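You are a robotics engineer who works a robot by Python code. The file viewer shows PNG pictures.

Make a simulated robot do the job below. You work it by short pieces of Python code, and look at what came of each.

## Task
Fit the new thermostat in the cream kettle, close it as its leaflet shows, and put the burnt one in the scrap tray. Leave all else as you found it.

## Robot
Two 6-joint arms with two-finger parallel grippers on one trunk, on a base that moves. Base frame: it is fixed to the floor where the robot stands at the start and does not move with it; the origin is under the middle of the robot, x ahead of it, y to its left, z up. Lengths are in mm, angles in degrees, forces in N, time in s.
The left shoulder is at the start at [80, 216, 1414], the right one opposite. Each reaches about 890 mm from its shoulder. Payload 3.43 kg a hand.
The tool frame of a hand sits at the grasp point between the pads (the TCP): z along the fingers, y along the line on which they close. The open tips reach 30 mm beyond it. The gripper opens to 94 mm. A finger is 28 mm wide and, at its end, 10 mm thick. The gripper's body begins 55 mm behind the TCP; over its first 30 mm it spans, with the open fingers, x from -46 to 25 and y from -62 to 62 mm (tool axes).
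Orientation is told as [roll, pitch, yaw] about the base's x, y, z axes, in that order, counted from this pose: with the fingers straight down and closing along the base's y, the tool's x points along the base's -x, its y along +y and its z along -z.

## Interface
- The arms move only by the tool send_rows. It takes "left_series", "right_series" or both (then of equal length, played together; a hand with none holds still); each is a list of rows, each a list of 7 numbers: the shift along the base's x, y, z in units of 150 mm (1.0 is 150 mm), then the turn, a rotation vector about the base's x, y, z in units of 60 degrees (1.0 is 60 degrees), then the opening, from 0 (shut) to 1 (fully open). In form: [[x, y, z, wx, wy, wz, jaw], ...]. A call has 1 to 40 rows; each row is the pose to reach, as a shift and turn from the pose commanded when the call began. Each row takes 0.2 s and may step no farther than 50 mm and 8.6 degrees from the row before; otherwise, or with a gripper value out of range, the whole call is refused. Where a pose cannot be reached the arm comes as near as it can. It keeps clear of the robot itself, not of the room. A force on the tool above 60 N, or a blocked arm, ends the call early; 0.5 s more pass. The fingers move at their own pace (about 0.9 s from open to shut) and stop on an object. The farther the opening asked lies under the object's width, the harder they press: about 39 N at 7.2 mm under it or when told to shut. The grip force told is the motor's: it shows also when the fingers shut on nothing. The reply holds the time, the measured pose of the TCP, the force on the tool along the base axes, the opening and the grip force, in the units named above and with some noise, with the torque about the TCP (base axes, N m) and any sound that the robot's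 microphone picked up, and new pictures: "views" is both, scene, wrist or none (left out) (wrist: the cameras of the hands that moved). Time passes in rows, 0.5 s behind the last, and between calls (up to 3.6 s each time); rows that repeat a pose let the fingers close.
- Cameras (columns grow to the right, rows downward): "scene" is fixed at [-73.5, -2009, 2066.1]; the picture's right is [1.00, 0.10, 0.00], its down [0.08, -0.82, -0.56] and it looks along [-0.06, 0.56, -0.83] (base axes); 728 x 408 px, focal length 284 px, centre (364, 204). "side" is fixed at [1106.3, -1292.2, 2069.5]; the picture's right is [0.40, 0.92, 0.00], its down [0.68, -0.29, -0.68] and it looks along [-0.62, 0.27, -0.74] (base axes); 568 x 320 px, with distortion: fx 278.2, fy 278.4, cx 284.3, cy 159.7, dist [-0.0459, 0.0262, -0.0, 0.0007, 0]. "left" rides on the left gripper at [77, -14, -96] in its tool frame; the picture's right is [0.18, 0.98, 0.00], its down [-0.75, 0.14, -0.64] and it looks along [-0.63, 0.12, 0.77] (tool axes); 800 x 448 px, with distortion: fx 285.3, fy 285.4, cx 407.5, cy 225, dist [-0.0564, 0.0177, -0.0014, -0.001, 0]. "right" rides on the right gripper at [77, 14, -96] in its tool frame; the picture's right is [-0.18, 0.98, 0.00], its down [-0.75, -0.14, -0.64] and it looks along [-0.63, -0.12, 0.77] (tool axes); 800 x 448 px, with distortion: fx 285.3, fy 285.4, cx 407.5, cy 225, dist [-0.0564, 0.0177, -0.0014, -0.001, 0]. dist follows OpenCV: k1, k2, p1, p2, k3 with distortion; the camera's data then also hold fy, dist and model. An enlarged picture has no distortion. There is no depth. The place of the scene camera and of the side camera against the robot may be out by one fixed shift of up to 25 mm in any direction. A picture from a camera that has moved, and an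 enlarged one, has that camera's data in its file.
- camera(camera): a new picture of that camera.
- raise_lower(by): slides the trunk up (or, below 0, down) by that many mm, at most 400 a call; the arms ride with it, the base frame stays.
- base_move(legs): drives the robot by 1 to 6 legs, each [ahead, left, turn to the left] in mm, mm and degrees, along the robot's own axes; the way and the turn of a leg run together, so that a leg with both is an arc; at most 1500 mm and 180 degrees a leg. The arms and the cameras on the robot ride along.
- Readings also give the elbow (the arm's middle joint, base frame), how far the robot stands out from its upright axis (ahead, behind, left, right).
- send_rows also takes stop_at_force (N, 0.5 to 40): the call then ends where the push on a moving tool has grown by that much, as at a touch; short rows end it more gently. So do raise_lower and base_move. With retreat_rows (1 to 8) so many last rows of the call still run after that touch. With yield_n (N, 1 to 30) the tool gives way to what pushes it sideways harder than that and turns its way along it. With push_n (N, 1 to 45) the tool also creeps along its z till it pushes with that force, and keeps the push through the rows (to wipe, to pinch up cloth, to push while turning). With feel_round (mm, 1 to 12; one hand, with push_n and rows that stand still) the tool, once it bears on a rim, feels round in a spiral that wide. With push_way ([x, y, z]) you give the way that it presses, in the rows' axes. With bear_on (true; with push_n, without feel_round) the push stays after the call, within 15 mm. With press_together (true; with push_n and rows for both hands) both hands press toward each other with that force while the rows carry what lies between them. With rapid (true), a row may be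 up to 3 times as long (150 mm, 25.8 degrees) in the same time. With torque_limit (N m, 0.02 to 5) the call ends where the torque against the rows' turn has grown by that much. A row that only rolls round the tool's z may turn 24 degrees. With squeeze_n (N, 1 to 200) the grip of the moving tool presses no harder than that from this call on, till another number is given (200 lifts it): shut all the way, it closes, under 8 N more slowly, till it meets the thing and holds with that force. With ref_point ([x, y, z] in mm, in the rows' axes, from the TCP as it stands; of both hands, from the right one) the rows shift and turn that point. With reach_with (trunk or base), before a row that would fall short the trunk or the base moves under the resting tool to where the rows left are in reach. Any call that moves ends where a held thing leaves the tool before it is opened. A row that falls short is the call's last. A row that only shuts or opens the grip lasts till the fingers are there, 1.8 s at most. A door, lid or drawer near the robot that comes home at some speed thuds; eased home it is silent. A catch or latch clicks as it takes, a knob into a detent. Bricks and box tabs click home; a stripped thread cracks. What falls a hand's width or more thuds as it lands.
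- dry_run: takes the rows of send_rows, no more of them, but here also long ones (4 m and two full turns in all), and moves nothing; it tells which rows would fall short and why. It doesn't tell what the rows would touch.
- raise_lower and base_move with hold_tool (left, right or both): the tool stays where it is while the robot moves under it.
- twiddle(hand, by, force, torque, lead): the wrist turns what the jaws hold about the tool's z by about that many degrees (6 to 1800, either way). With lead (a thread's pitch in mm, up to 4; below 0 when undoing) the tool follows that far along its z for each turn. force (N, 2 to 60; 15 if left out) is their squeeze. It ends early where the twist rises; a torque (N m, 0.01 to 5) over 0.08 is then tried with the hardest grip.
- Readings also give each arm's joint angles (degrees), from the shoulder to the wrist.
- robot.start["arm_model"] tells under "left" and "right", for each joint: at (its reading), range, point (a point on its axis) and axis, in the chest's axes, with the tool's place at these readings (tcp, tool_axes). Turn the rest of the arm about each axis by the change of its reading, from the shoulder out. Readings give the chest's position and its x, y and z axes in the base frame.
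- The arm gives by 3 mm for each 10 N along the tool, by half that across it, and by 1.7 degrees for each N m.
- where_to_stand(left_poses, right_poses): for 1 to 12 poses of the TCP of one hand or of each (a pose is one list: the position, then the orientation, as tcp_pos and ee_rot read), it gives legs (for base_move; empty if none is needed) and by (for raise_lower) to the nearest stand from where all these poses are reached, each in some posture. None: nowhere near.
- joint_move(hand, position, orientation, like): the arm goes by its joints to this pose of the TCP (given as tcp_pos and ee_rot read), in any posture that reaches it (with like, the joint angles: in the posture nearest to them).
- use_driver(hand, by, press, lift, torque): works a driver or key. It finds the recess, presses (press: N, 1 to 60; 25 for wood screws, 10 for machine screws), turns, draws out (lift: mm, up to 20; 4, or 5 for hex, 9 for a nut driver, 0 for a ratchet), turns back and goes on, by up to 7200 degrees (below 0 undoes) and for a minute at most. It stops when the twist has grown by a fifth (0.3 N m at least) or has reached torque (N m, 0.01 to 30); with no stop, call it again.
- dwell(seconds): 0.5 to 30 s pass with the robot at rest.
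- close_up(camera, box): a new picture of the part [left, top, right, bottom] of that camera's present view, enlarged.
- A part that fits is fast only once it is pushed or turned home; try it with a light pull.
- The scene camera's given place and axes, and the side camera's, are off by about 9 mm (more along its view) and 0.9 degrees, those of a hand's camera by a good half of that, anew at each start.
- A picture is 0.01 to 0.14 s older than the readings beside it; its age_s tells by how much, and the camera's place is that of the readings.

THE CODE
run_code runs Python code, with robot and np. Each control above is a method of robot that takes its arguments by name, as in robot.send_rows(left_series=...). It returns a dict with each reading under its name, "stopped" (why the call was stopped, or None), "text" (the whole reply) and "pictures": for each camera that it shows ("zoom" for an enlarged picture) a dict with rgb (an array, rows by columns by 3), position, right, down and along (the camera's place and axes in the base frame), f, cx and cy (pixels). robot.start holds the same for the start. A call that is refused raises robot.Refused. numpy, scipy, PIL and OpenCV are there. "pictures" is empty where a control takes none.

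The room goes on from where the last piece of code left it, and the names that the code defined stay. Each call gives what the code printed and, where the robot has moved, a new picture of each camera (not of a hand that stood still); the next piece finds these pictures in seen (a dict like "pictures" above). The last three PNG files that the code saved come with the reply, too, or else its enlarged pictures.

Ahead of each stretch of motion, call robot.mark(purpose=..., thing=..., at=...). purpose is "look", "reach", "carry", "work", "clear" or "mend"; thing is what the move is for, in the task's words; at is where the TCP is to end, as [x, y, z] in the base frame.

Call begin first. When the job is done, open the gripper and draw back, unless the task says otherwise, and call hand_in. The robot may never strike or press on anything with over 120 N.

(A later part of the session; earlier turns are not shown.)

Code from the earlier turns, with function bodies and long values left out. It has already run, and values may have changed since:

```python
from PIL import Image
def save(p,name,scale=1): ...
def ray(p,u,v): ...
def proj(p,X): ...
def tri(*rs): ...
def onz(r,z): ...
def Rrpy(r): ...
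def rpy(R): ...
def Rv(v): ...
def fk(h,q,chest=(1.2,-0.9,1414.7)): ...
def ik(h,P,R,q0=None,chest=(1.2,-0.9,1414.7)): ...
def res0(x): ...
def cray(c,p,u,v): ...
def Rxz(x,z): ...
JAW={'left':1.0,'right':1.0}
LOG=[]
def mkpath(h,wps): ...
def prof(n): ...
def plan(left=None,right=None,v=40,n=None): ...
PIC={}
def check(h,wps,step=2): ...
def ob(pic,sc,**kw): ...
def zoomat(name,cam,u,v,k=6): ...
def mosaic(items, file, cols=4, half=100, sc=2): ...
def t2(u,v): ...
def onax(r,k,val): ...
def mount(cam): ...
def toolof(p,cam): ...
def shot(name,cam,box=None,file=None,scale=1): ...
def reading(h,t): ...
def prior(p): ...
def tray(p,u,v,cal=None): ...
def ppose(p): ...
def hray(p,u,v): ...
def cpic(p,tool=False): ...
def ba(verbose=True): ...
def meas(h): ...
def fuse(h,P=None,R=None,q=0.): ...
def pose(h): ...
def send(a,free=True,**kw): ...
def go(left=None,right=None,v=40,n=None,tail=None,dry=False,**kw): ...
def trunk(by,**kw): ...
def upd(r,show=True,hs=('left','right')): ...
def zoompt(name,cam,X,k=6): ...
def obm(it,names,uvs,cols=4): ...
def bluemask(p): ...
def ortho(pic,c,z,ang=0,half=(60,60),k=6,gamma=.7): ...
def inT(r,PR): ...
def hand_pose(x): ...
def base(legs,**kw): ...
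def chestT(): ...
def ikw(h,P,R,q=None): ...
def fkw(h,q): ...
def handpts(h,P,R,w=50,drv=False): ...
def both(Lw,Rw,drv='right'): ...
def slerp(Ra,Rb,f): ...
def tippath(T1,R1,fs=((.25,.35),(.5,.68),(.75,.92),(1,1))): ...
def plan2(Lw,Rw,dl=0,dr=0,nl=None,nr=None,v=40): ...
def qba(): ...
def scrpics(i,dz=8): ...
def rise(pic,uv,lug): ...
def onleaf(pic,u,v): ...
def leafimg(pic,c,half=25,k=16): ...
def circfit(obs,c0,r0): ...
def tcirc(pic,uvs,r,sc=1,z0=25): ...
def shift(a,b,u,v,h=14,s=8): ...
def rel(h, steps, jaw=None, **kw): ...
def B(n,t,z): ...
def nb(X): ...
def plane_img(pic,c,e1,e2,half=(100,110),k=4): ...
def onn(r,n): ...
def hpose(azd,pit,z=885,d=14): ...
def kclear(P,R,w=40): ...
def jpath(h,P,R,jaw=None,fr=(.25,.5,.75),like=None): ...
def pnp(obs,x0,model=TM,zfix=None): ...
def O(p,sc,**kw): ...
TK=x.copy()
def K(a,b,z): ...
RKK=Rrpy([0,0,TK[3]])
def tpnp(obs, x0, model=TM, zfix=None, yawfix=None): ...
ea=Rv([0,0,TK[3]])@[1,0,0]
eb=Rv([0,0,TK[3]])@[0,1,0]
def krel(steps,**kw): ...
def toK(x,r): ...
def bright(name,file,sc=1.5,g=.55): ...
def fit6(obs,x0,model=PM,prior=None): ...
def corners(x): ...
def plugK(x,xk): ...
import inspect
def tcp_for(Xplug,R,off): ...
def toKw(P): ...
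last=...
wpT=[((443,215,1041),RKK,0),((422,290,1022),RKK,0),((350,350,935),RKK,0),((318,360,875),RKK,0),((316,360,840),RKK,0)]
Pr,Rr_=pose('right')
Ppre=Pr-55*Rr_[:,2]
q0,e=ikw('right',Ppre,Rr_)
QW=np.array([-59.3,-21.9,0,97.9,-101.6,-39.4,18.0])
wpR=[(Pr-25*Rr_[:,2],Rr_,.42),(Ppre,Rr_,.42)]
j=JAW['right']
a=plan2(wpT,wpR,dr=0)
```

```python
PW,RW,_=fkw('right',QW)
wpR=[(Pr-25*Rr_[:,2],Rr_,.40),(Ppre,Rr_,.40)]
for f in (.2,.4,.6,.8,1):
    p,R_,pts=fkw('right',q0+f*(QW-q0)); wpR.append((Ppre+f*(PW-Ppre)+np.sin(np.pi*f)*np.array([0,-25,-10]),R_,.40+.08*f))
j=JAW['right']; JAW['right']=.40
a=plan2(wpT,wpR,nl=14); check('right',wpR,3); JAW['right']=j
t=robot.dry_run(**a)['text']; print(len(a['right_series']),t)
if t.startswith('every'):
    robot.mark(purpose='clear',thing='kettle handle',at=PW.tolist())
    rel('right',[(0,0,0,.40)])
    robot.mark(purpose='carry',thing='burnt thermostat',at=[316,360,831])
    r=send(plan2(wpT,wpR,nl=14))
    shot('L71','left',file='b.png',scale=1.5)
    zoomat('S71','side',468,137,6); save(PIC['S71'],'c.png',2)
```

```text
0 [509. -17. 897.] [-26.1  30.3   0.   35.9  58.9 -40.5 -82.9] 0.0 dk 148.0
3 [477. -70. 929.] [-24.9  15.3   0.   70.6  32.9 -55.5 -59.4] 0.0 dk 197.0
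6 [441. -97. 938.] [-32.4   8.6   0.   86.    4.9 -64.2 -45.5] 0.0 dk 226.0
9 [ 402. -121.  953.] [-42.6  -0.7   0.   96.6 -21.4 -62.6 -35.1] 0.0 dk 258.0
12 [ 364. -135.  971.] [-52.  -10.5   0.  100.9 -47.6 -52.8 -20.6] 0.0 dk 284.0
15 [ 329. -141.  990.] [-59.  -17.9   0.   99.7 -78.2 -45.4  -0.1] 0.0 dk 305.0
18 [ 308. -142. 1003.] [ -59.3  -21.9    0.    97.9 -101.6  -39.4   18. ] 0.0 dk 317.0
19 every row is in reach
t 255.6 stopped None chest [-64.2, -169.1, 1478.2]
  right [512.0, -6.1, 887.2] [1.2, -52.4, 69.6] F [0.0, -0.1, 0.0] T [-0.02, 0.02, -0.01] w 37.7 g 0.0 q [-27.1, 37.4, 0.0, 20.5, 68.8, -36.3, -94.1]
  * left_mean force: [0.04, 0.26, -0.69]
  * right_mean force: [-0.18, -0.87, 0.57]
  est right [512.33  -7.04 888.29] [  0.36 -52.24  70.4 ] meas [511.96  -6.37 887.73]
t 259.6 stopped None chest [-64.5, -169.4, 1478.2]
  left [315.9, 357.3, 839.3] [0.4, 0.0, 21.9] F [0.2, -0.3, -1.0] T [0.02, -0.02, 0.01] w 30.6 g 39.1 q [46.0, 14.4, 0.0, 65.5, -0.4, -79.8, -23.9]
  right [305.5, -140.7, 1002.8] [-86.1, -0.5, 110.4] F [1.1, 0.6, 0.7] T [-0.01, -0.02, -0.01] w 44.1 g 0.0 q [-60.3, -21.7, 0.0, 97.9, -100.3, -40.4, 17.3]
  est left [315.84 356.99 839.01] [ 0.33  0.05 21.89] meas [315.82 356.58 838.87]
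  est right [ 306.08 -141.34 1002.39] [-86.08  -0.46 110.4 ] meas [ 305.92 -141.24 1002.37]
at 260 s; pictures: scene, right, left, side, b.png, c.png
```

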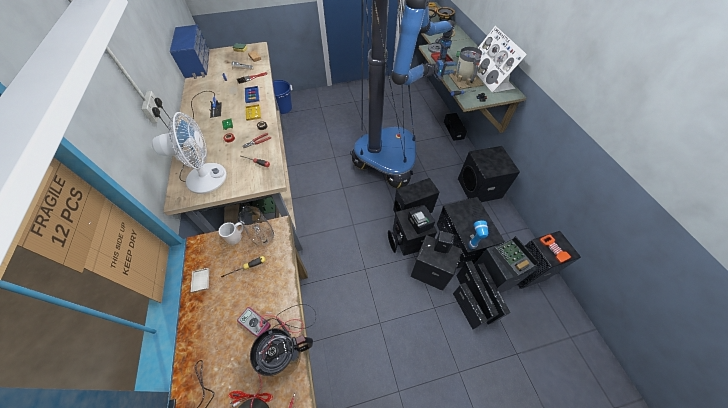

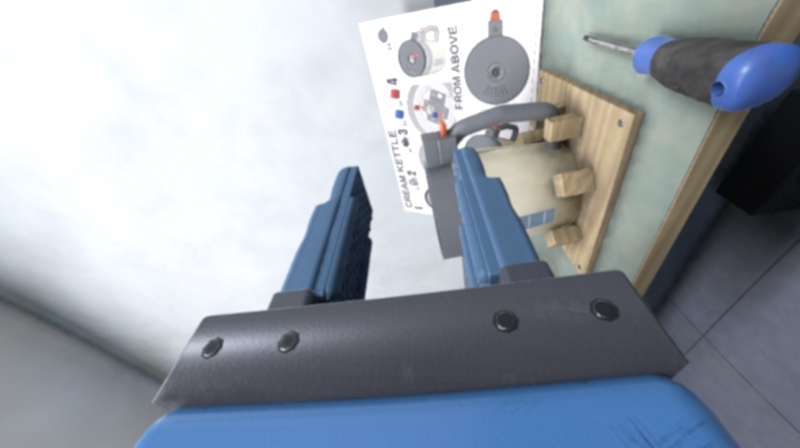

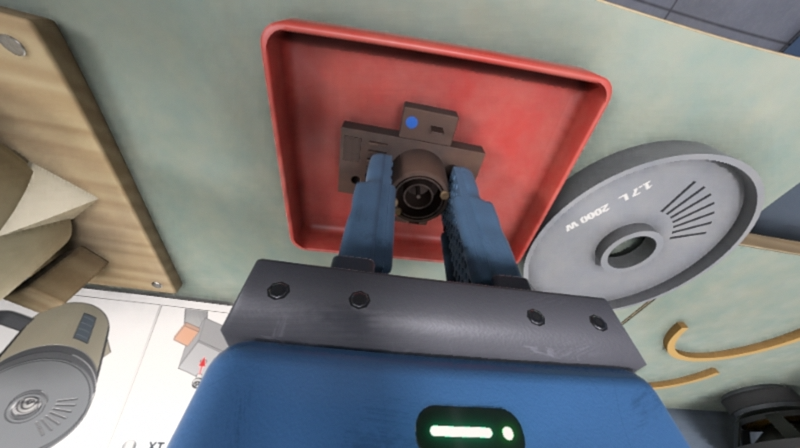

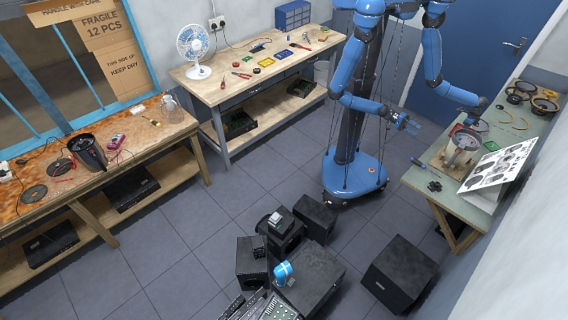

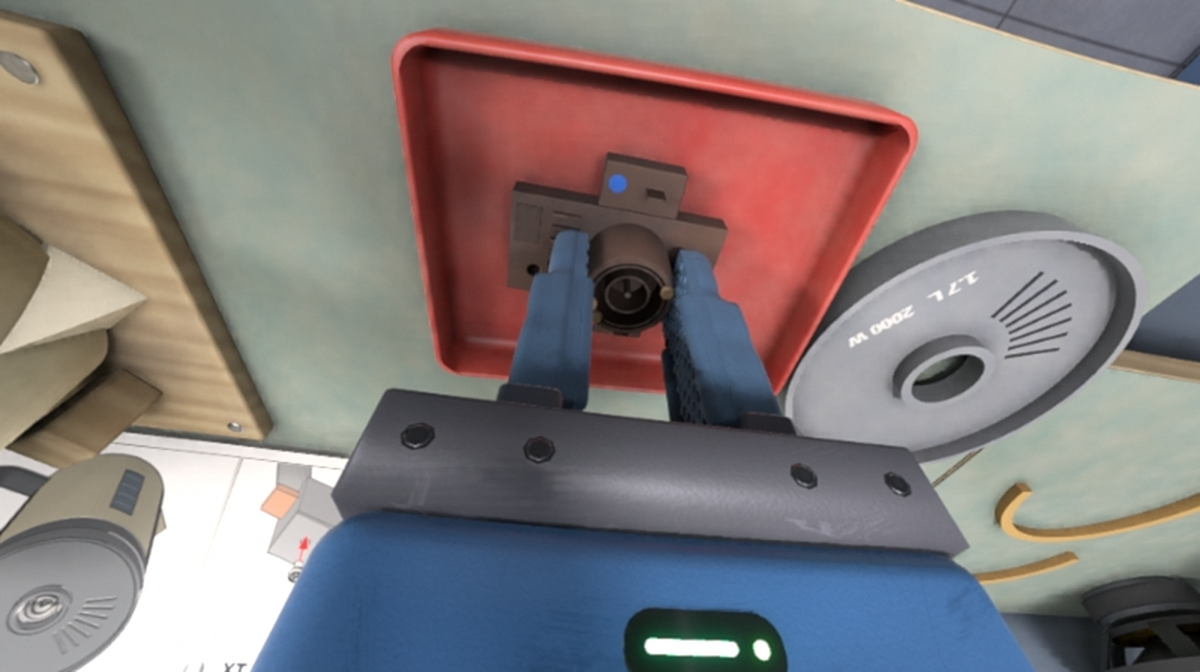

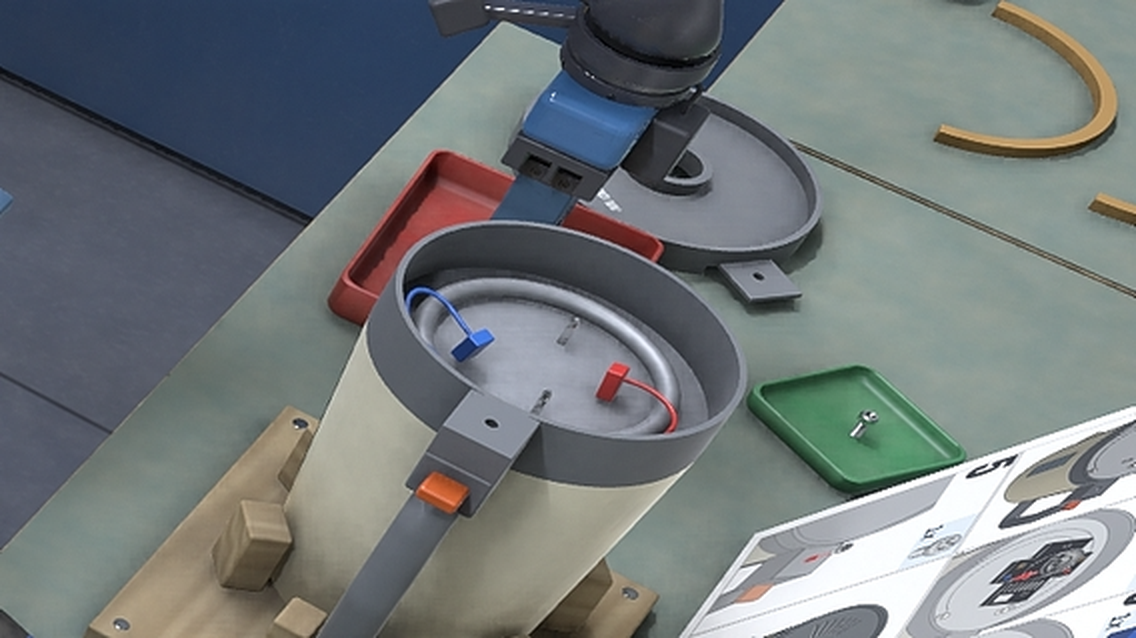

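```python
r=rel('left',[(0,0,-z) for z in (2.5,4.5,6,7,8,9,10,11,12)],stop_at_force=2.5)
if r['stopped']:
    robot.mark(purpose='clear',thing='burnt thermostat',at=(pose('left')[0]+[0,0,40]).tolist())
    rel('left',[(0,0,0,.46)])
shot('L72','left',file='b.png',scale=1.5)
```

```text
t 261.0 stopped stopped in row 4 (left hand): the force on the tool changed by as much as was asked; the commanded pose now lies on the row's line, as far along as the tool got chest [-64.5, -169.5, 1478.2]
  left [316.0, 357.8, 834.4] [0.3, 0.1, 21.9] F [-0.2, 0.8, 1.2] T [-0.07, 0.03, -0.01] w 30.6 g 39.3 q [46.2, 14.9, 0.0, 63.8, -0.3, -78.6, -24.1]
  * stopped in row 4 (left hand): the force on the tool changed by as much as was asked; the commanded pose now lies on the row's line, as far along as the tool got
  est left [315.41 357.49 834.24] [ 0.32  0.13 21.87] meas [315.41 357.49 834.24]
t 261.5 stopped None chest [-64.4, -169.3, 1478.2]
  left [316.1, 357.9, 834.0] [0.3, 0.1, 21.9] F [0.5, -0.9, -0.1] T [0.0, -0.02, 0.01] w 43.4 g 0.0 q [46.2, 14.9, 0.0, 63.7, -0.3, -78.6, -24.1]
  * left_mean force: [-0.06, -0.02, 0.51]
  * right_mean force: [0.01, 0.0, 0.27]
  est left [315.46 357.55 834.05] [ 0.31  0.13 21.87] meas [315.5  357.6  833.87]
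at 262 s; pictures: scene, left, side, b.png
```

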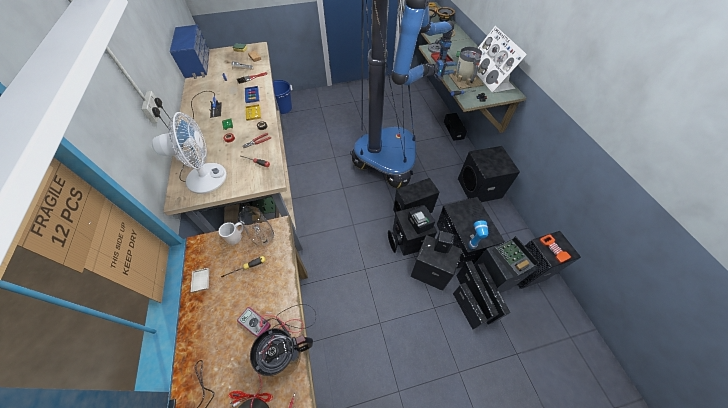

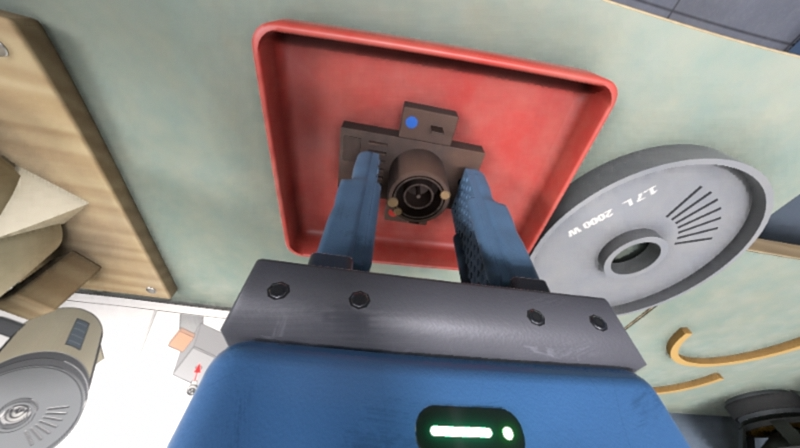

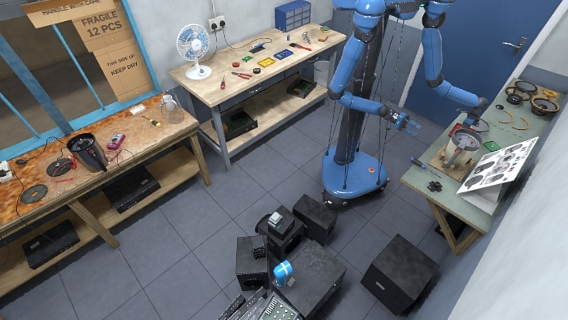

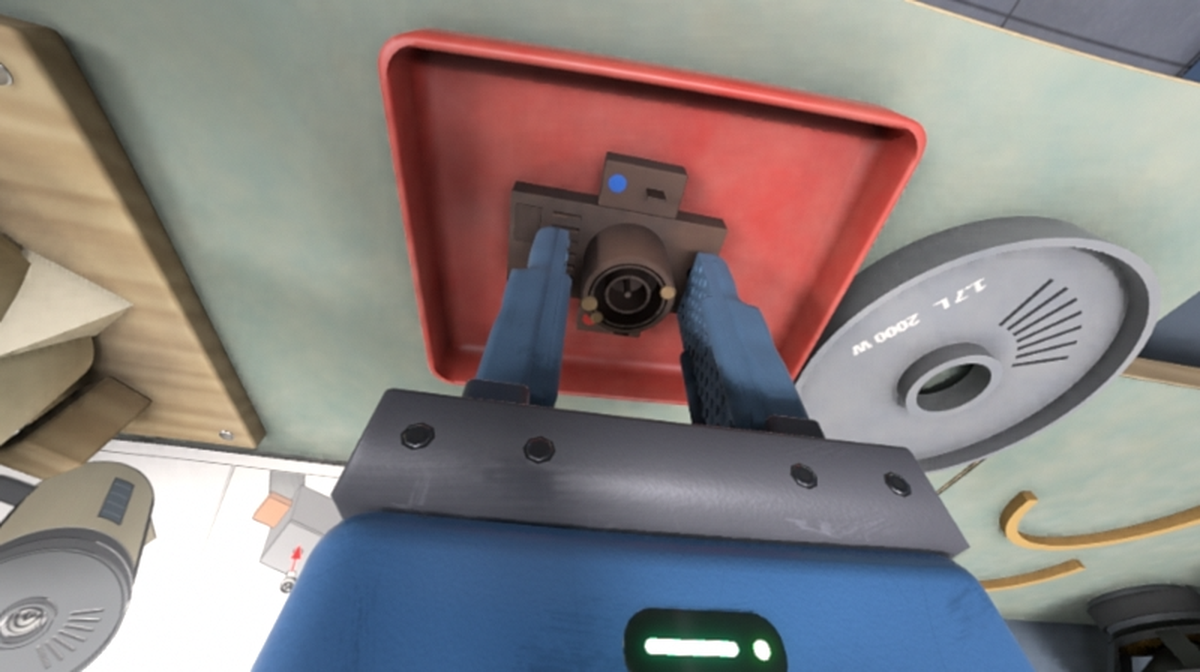

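```python
wp=[((317,358,875),RKK,.46),((352,348,940),RKK,.42),((428,285,1022),RKK,.32),((475,205,1035),RKK,.26),(K(34,7,1022),RKK,.24)]
t=robot.dry_run(**plan(left=wp))['text']; print(t)
if t.startswith('every'):
    robot.mark(purpose='mend',thing='red plug',at=K(34,7,993).tolist())
    r=go(left=wp)
    zoomat('L73z','left',410,130,2.5); bright('L73z','a.png')
    print(zoompt('L73r','left',K(30,6,962),6)); bright('L73r','b.png')
    zoomat('S73','side',468,137,6); save(PIC['S73'],'c.png',2)
```

```text
every row is in reach
t 264.6 stopped None chest [-64.5, -169.4, 1478.2]
  left [502.1, 137.3, 1022.8] [-0.2, -0.1, 22.1] F [0.7, -0.4, 0.0] T [-0.01, -0.02, 0.01] w 24.5 g 0.1 q [10.9, 24.1, 0.0, 84.2, 0.1, -108.2, 11.3]
  est left [ 502.47  136.93 1021.74] [-0.2  -0.08 22.02] meas [ 502.56  137.13 1021.72]
('L73r', np.float64(399.83285476244043), np.float64(225.72836220761872))
at 265 s; pictures: scene, left, side, a.png, b.png, c.png
```

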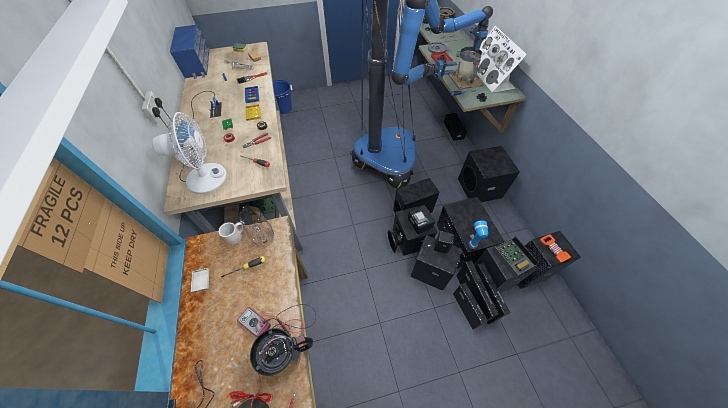

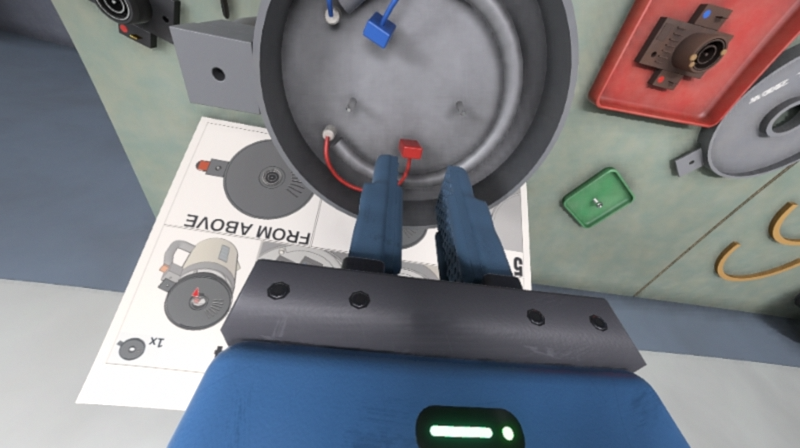

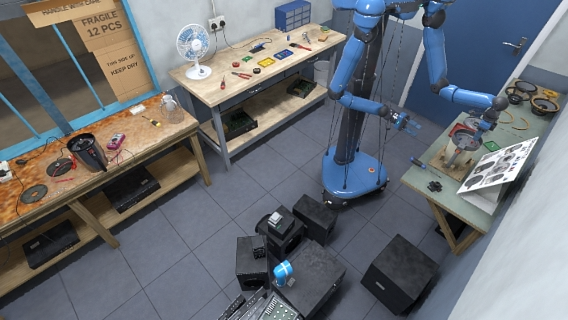

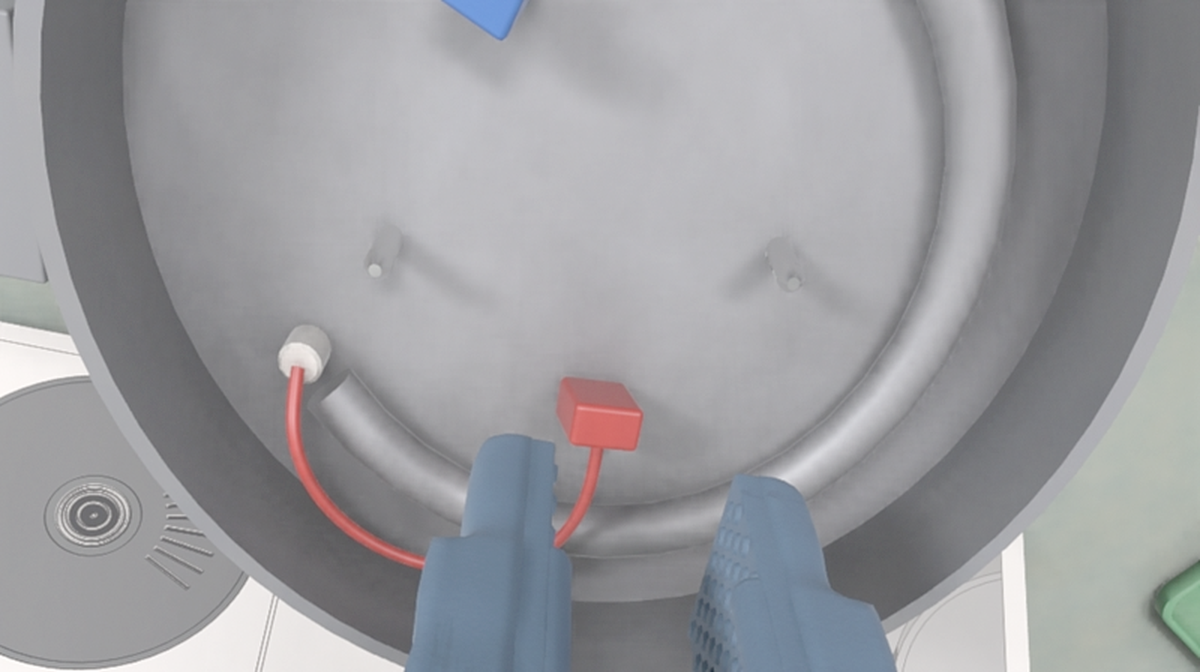

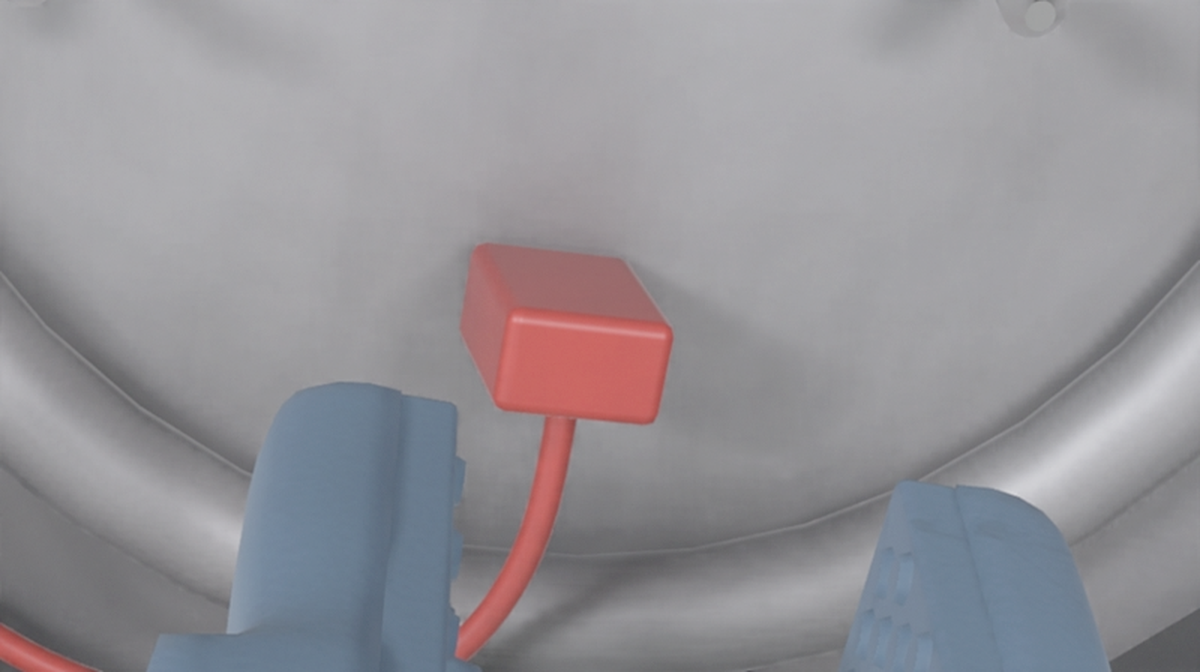

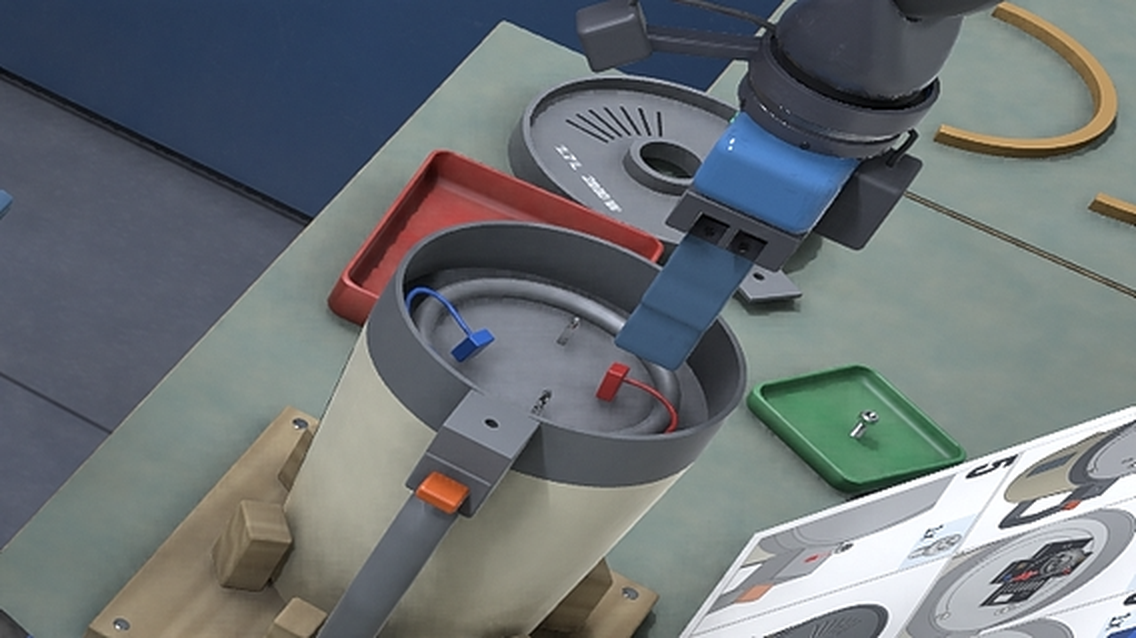

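```python
obs=O('L73r',1.5,tfl=(512,311),tfr=(674,329),tkl=(496,409),tkr=(655,426),bkl=(460,327),bfl=(476,243),bfr=(626,258))
x,res=fit6(obs,[5,0,68,0,0,0]); print(x,res)
x,res=fit6(obs,[5,0,68,0,0,0],prior=lambda x:[.5*(max(c[2] for c in corners(x).values())-68.3)]); print(x,res)
P,R=pose('left'); print({n:toKw(P+R@c) for n,c in corners(x).items()})
s1=zoompt('L73s1','left',K(0,27.2,962),6); s2=zoompt('L73s2','left',K(10.6,-33.6,962),6); b=zoompt('L73b','left',K(-27,-23,962),6)
mosaic([s1,s2],'a.png',cols=2,half=90,sc=3); print(s1,s2)
bright('L73b','b.png')
Image.fromarray(np.hstack([ortho('L70',TK[:2],968,ang=21.86,half=(80,80),k=4),ortho('L73z',TK[:2],968,ang=21.86,half=(80,80),k=4)])).save('c.png')
```

```text
[ 5.08 -6.12 66.58 -8.87 -7.26 -0.03] [0.06 0.07 0.03 0.08 0.29 0.27 0.04]
[ 4.89 -6.09 67.03 -8.91 -7.21 -0.04] [0.08 0.08 0.04 0.1  0.28 0.26 0.04]
{'tfl': array([ 25.4,  -1. , 970.1]), 'tfr': array([ 25.4,   9.8, 968.3]), 'tkl': array([ 31.9,  -0.9, 970.9]), 'tkr': array([ 32. ,   9.9, 969.2]), 'bfl': array([ 27.3,  -3.4, 955.2]), 'bfr': array([ 27.4,   7.4, 953.5]), 'bkl': array([ 33.8,  -3.3, 956. ]), 'bkr': array([ 33.9,   7.5, 954.3])}
('L73s1', np.float64(393.8019393446623), np.float64(227.4803784126923)) ('L73s2', np.float64(404.41379596213267), np.float64(228.35454021869555))
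at 265 s; pictures: a.png, b.png, c.png
```

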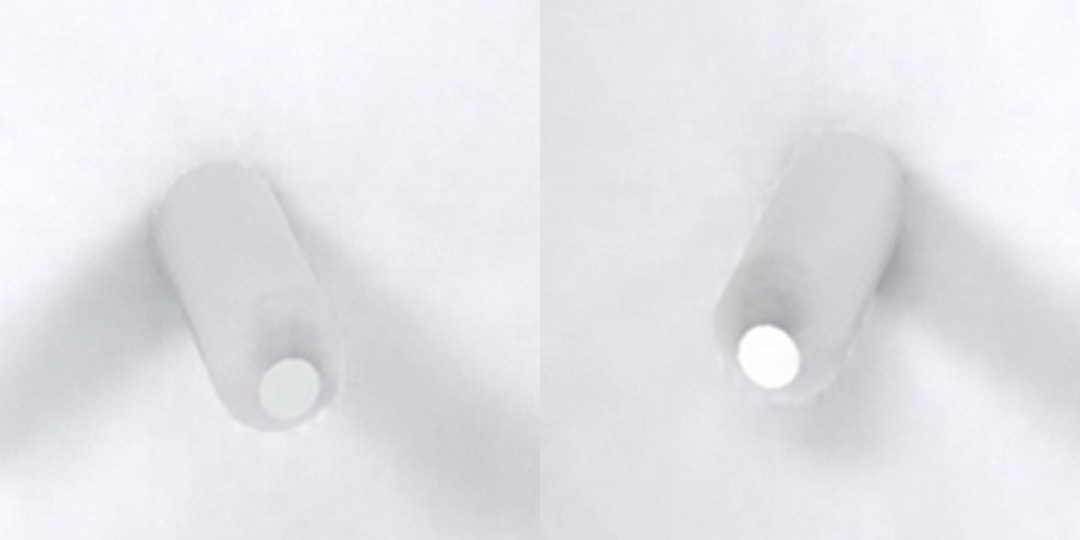

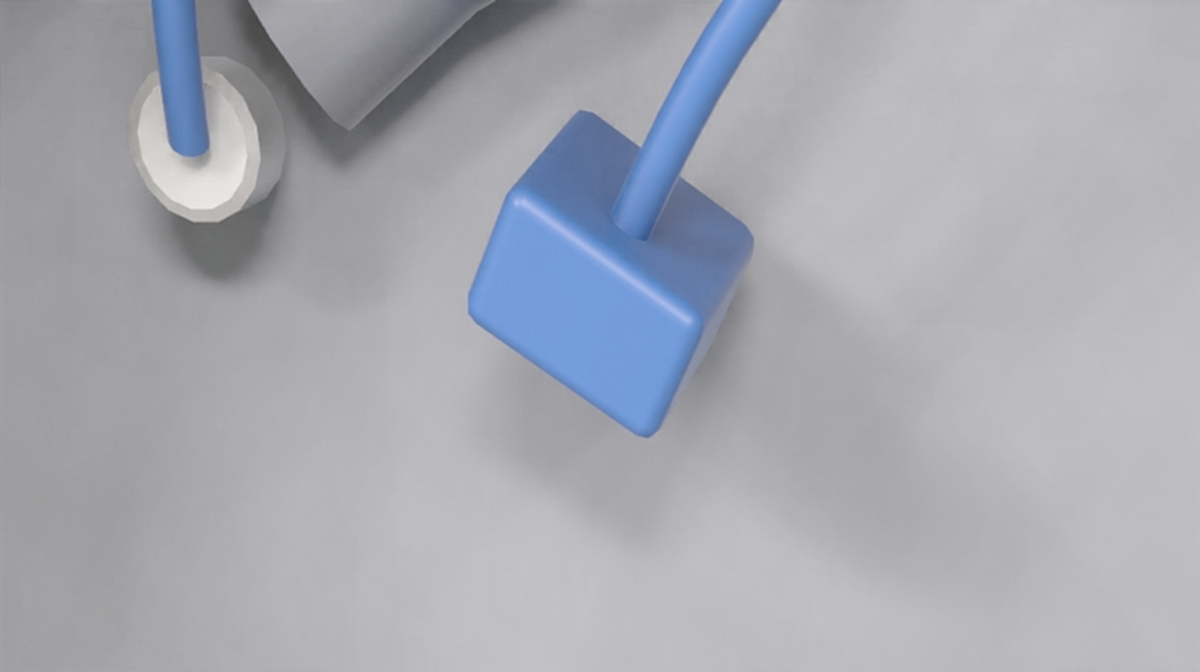

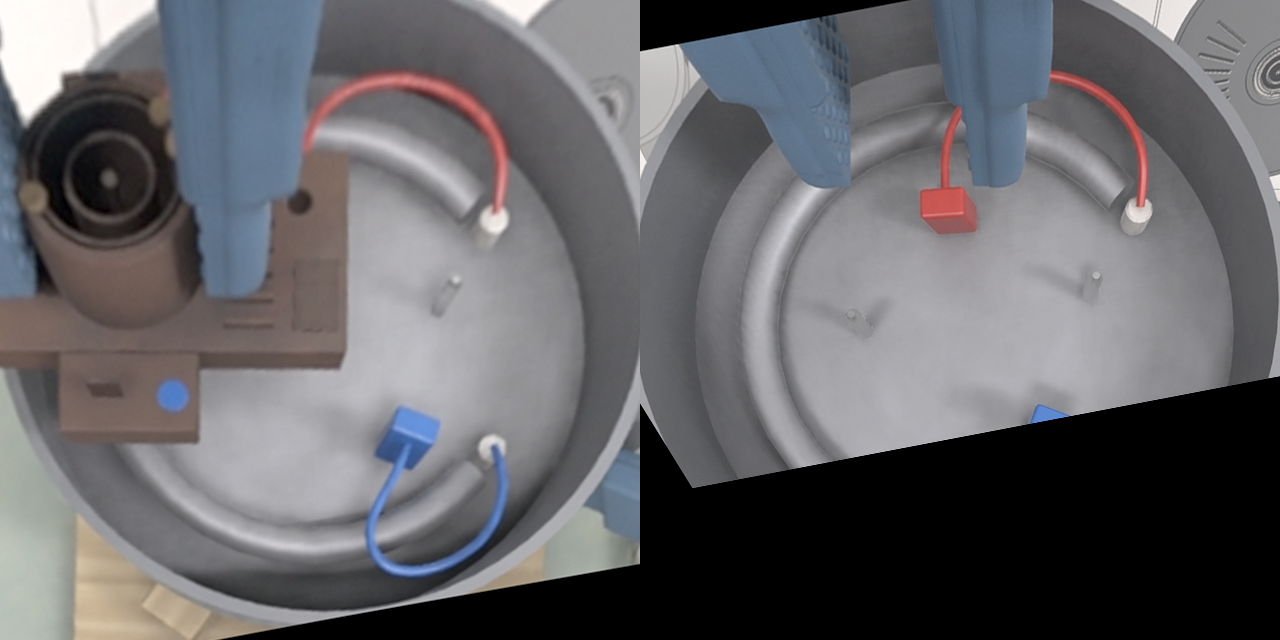

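```python
Pg=K(33.3,3.9,994.3)
r=go(left=[(Pg+[0,0,12],RKK,.21),(Pg,RKK,.21)],n=6,stop_at_force=3)
zoomat('L74f','left',420,170,5); bright('L74f','a.png')
if not r['stopped']:
    r=rel('left',[(0,0,0,0)],squeeze_n=20)
    zoomat('L75f','left',420,170,5); bright('L75f','b.png')
```

```text
t 266.3 stopped None chest [-64.4, -169.5, 1478.2]
  left [502.1, 132.0, 994.1] [-0.2, -0.1, 22.1] F [0.6, -0.3, 0.0] T [-0.02, 0.02, 0.01] w 21.4 g 0.0 q [10.3, 23.1, 0.0, 80.6, 0.2, -103.6, 11.9]
  est left [502.24 131.56 994.25] [-0.1  -0.03 21.92] meas [502.27 131.14 994.2 ]
t 267.4 stopped None chest [-64.5, -169.5, 1478.2]
  left [502.6, 132.2, 994.3] [-0.2, -0.1, 21.6] F [0.1, 0.2, -0.6] T [-0.01, 0.02, 0.02] w 10.7 g 17.5 q [10.3, 23.3, 0.0, 80.4, 0.2, -103.6, 11.4]
  * left_mean force: [-0.31, -0.16, 0.34]
  * right_mean force: [0.06, -0.02, 0.09]
  est left [502.36 131.8  993.98] [-0.14 -0.03 21.8 ] meas [502.57 132.21 993.49]
at 267 s; pictures: scene, left, side, a.png, b.png
```

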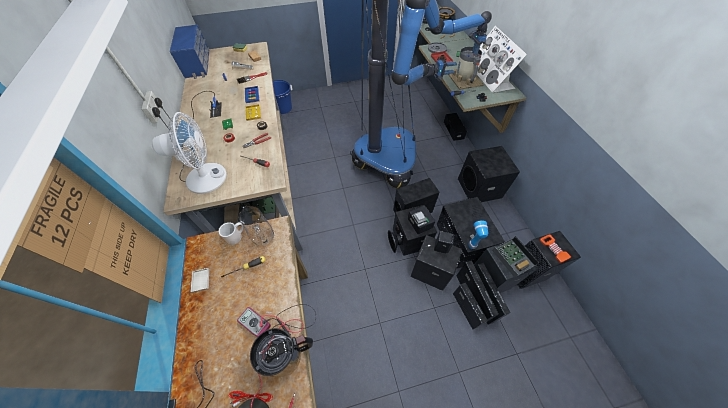

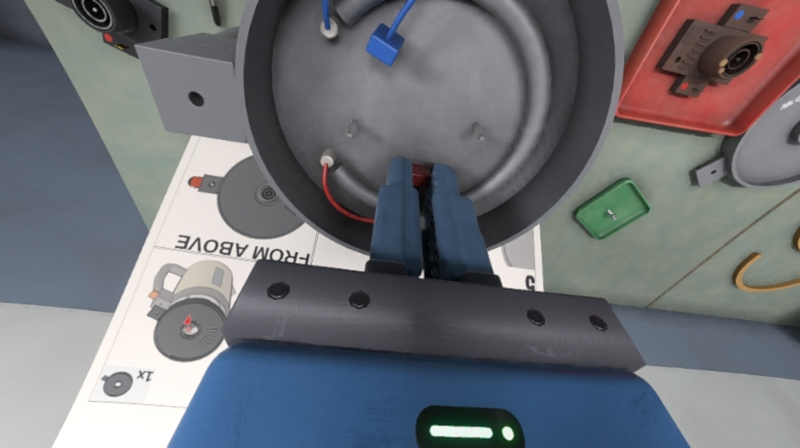

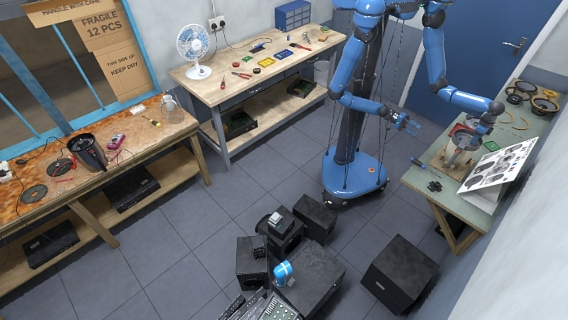

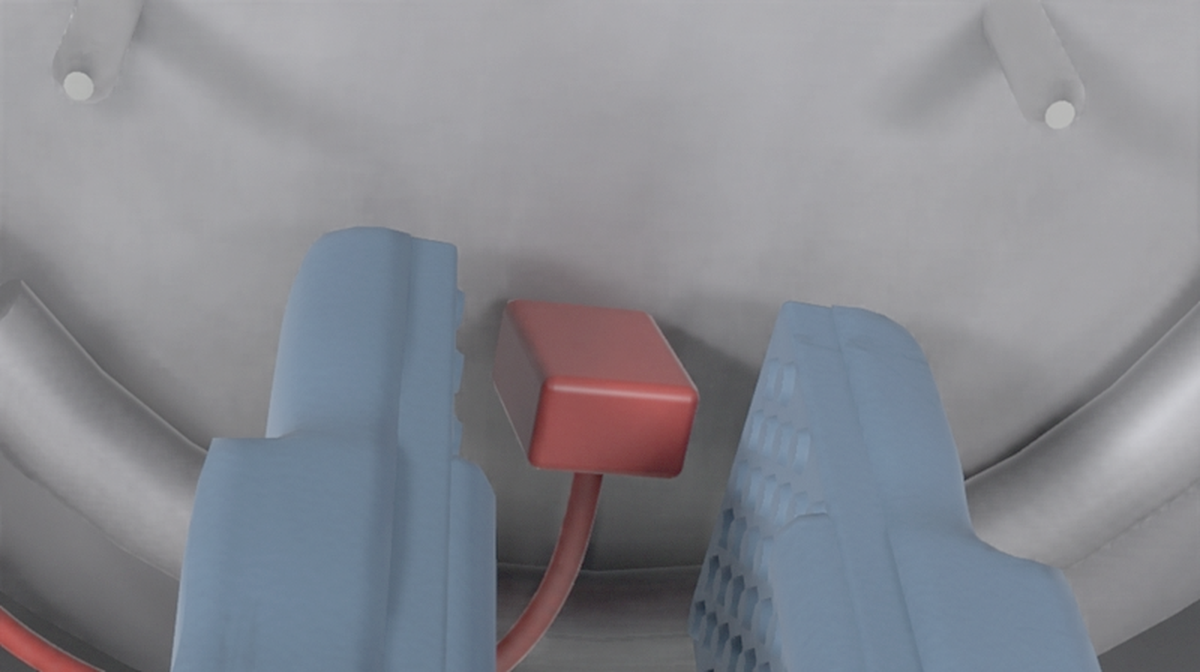

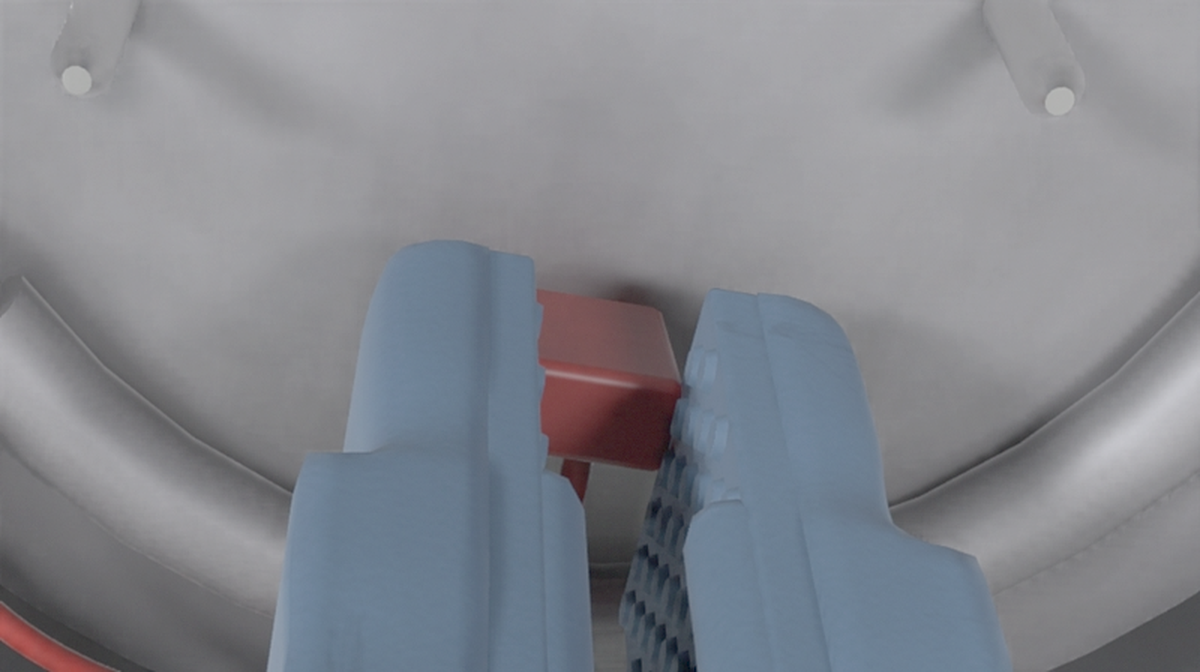

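```python
x,res=fit6(O('L75f',1.5,tfr=(681,388),tkr=(660,471),bfr=(659,307)),[5,0,40,0,0,0],prior=lambda x:[x[1]+.0,.3*x[3],.3*x[5],.3*(x[2]-40.3)]); print(x,res)
off=(x[0],0,0); Rr=Rv([0,0,8])@RKK; P,R=pose('left')
Pd=tcp_for(K(33.7,-23,P[2]+.2),Rr,off)
r=go(left=[(P+[0,0,3.5]-3*eb,R,0),(Pd+[0,0,4]+2*eb,Rr,0),(Pd,Rr,0)],n=9,stop_at_force=3)
zoomat('L76f','left',420,170,4); bright('L76f','a.png')
zoomat('S76','side',468,137,6); save(PIC['S76'],'c.png',2)
```

```text
[ 2.78 -0.09 40.52 -0.1  -7.33  0.05] [0.07 0.07 0.12]
t 269.6 stopped None chest [-64.7, -169.4, 1478.2]
  left [513.4, 106.6, 995.8] [0.2, 0.1, 29.6] F [-1.6, 0.2, -0.1] T [0.04, -0.01, 0.01] w 10.8 g 20.5 q [7.2, 24.7, 0.0, 78.3, -0.1, -103.1, 22.6]
  est left [514.55 107.71 994.27] [ 0.07  0.05 29.78] meas [513.67 106.05 994.45]
at 270 s; pictures: scene, left, side, a.png, c.png
```

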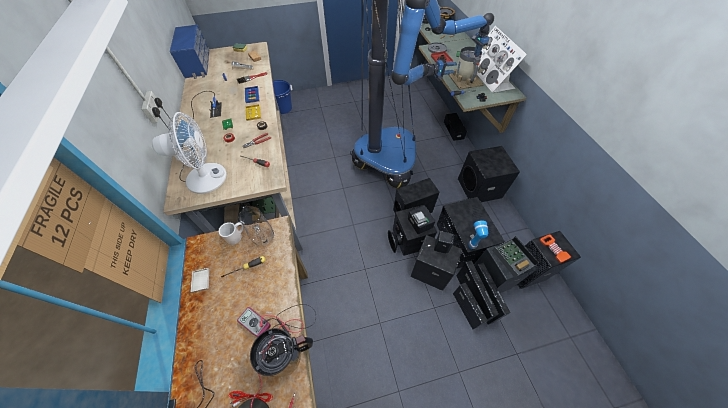

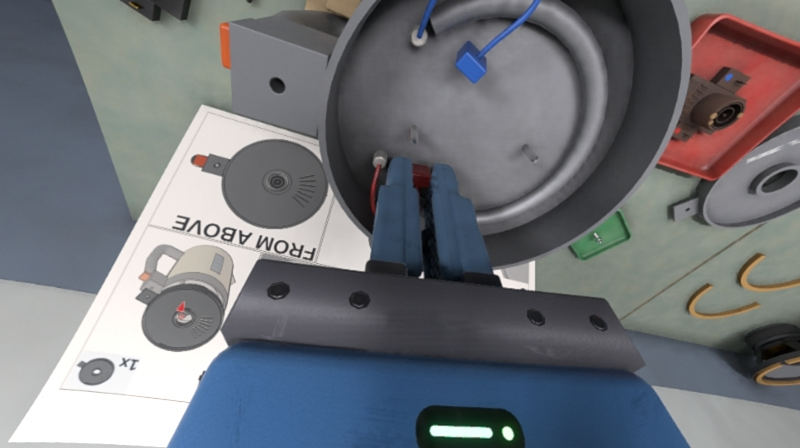

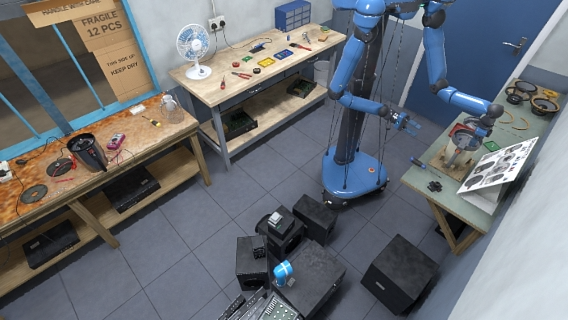

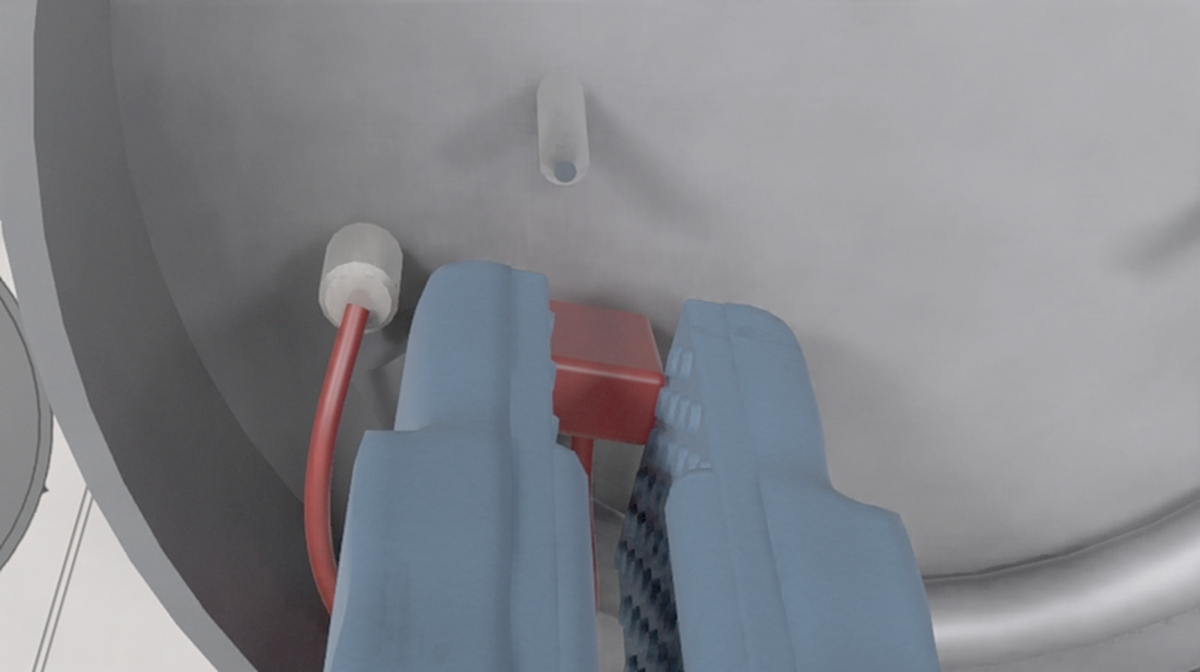

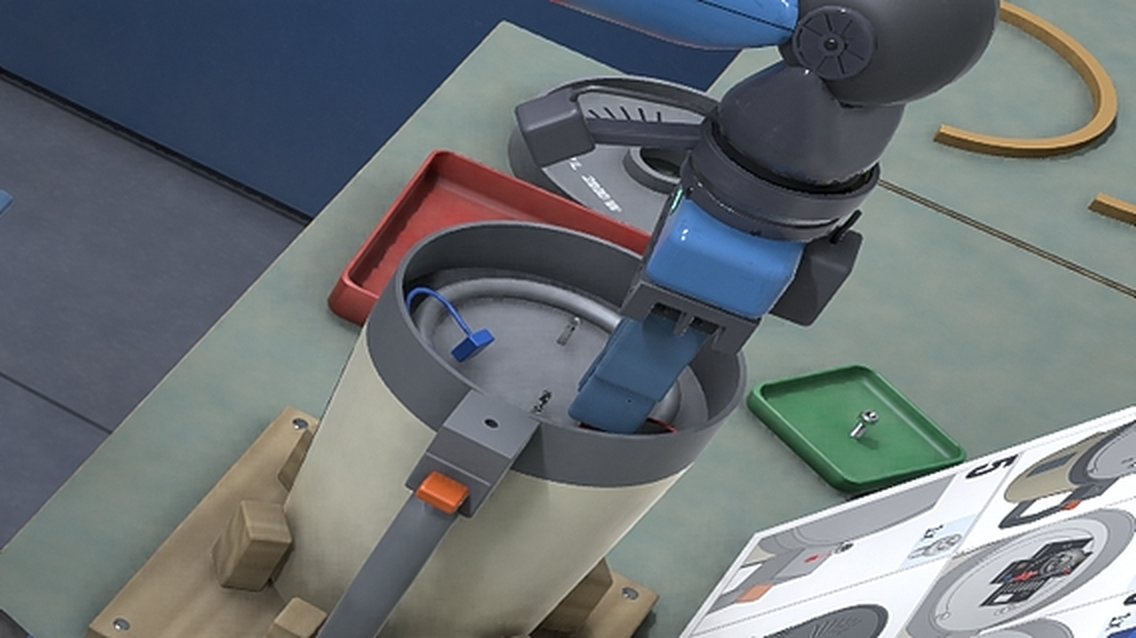

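```python
P,R=pose('left')
robot.mark(purpose='clear',thing='red plug',at=K(20,-22,1024).tolist())
r=rel('left',[(0,0,0,.16)])
zoomat('L77f','left',420,170,4); bright('L77f','a.png')
r=go(left=[(P+[0,0,5],R,.18),(P+[0,0,18],R,.24),(K(22,-22,1024),RKK,.4)],n=8)
zoomat('L78z','left',440,130,2.5); bright('L78z','b.png')
zoomat('S78','side',468,137,6); save(PIC['S78'],'c.png',2)
```

```text
t 270.1 stopped None chest [-64.5, -169.5, 1478.2]
  left [514.1, 108.5, 994.4] [0.2, 0.1, 29.6] F [0.1, -0.3, -0.6] T [0.04, 0.0, 0.03] w 14.4 g 0.4 q [7.1, 24.7, 0.0, 78.4, -0.1, -103.2, 22.6]
  * left_mean force: [-0.84, 0.62, -0.18]
  * right_mean force: [0.32, 0.01, -0.04]
  est left [514.29 107.54 994.37] [ 0.1   0.08 29.73] meas [513.63 107.1  994.63]
t 272.0 stopped None chest [-64.5, -169.5, 1478.2]
  left [501.0, 103.9, 1024.4] [0.0, -0.2, 22.0] F [-0.3, -0.4, -0.8] T [-0.02, 0.0, 0.0] w 36.9 g 0.0 q [7.0, 23.2, 0.0, 86.1, -0.1, -109.0, 15.1]
  est left [ 501.33  103.85 1023.92] [ 0.01 -0.05 21.91] meas [ 501.24  104.1  1023.73]
at 272 s; pictures: scene, left, side, a.png, b.png, c.png
```

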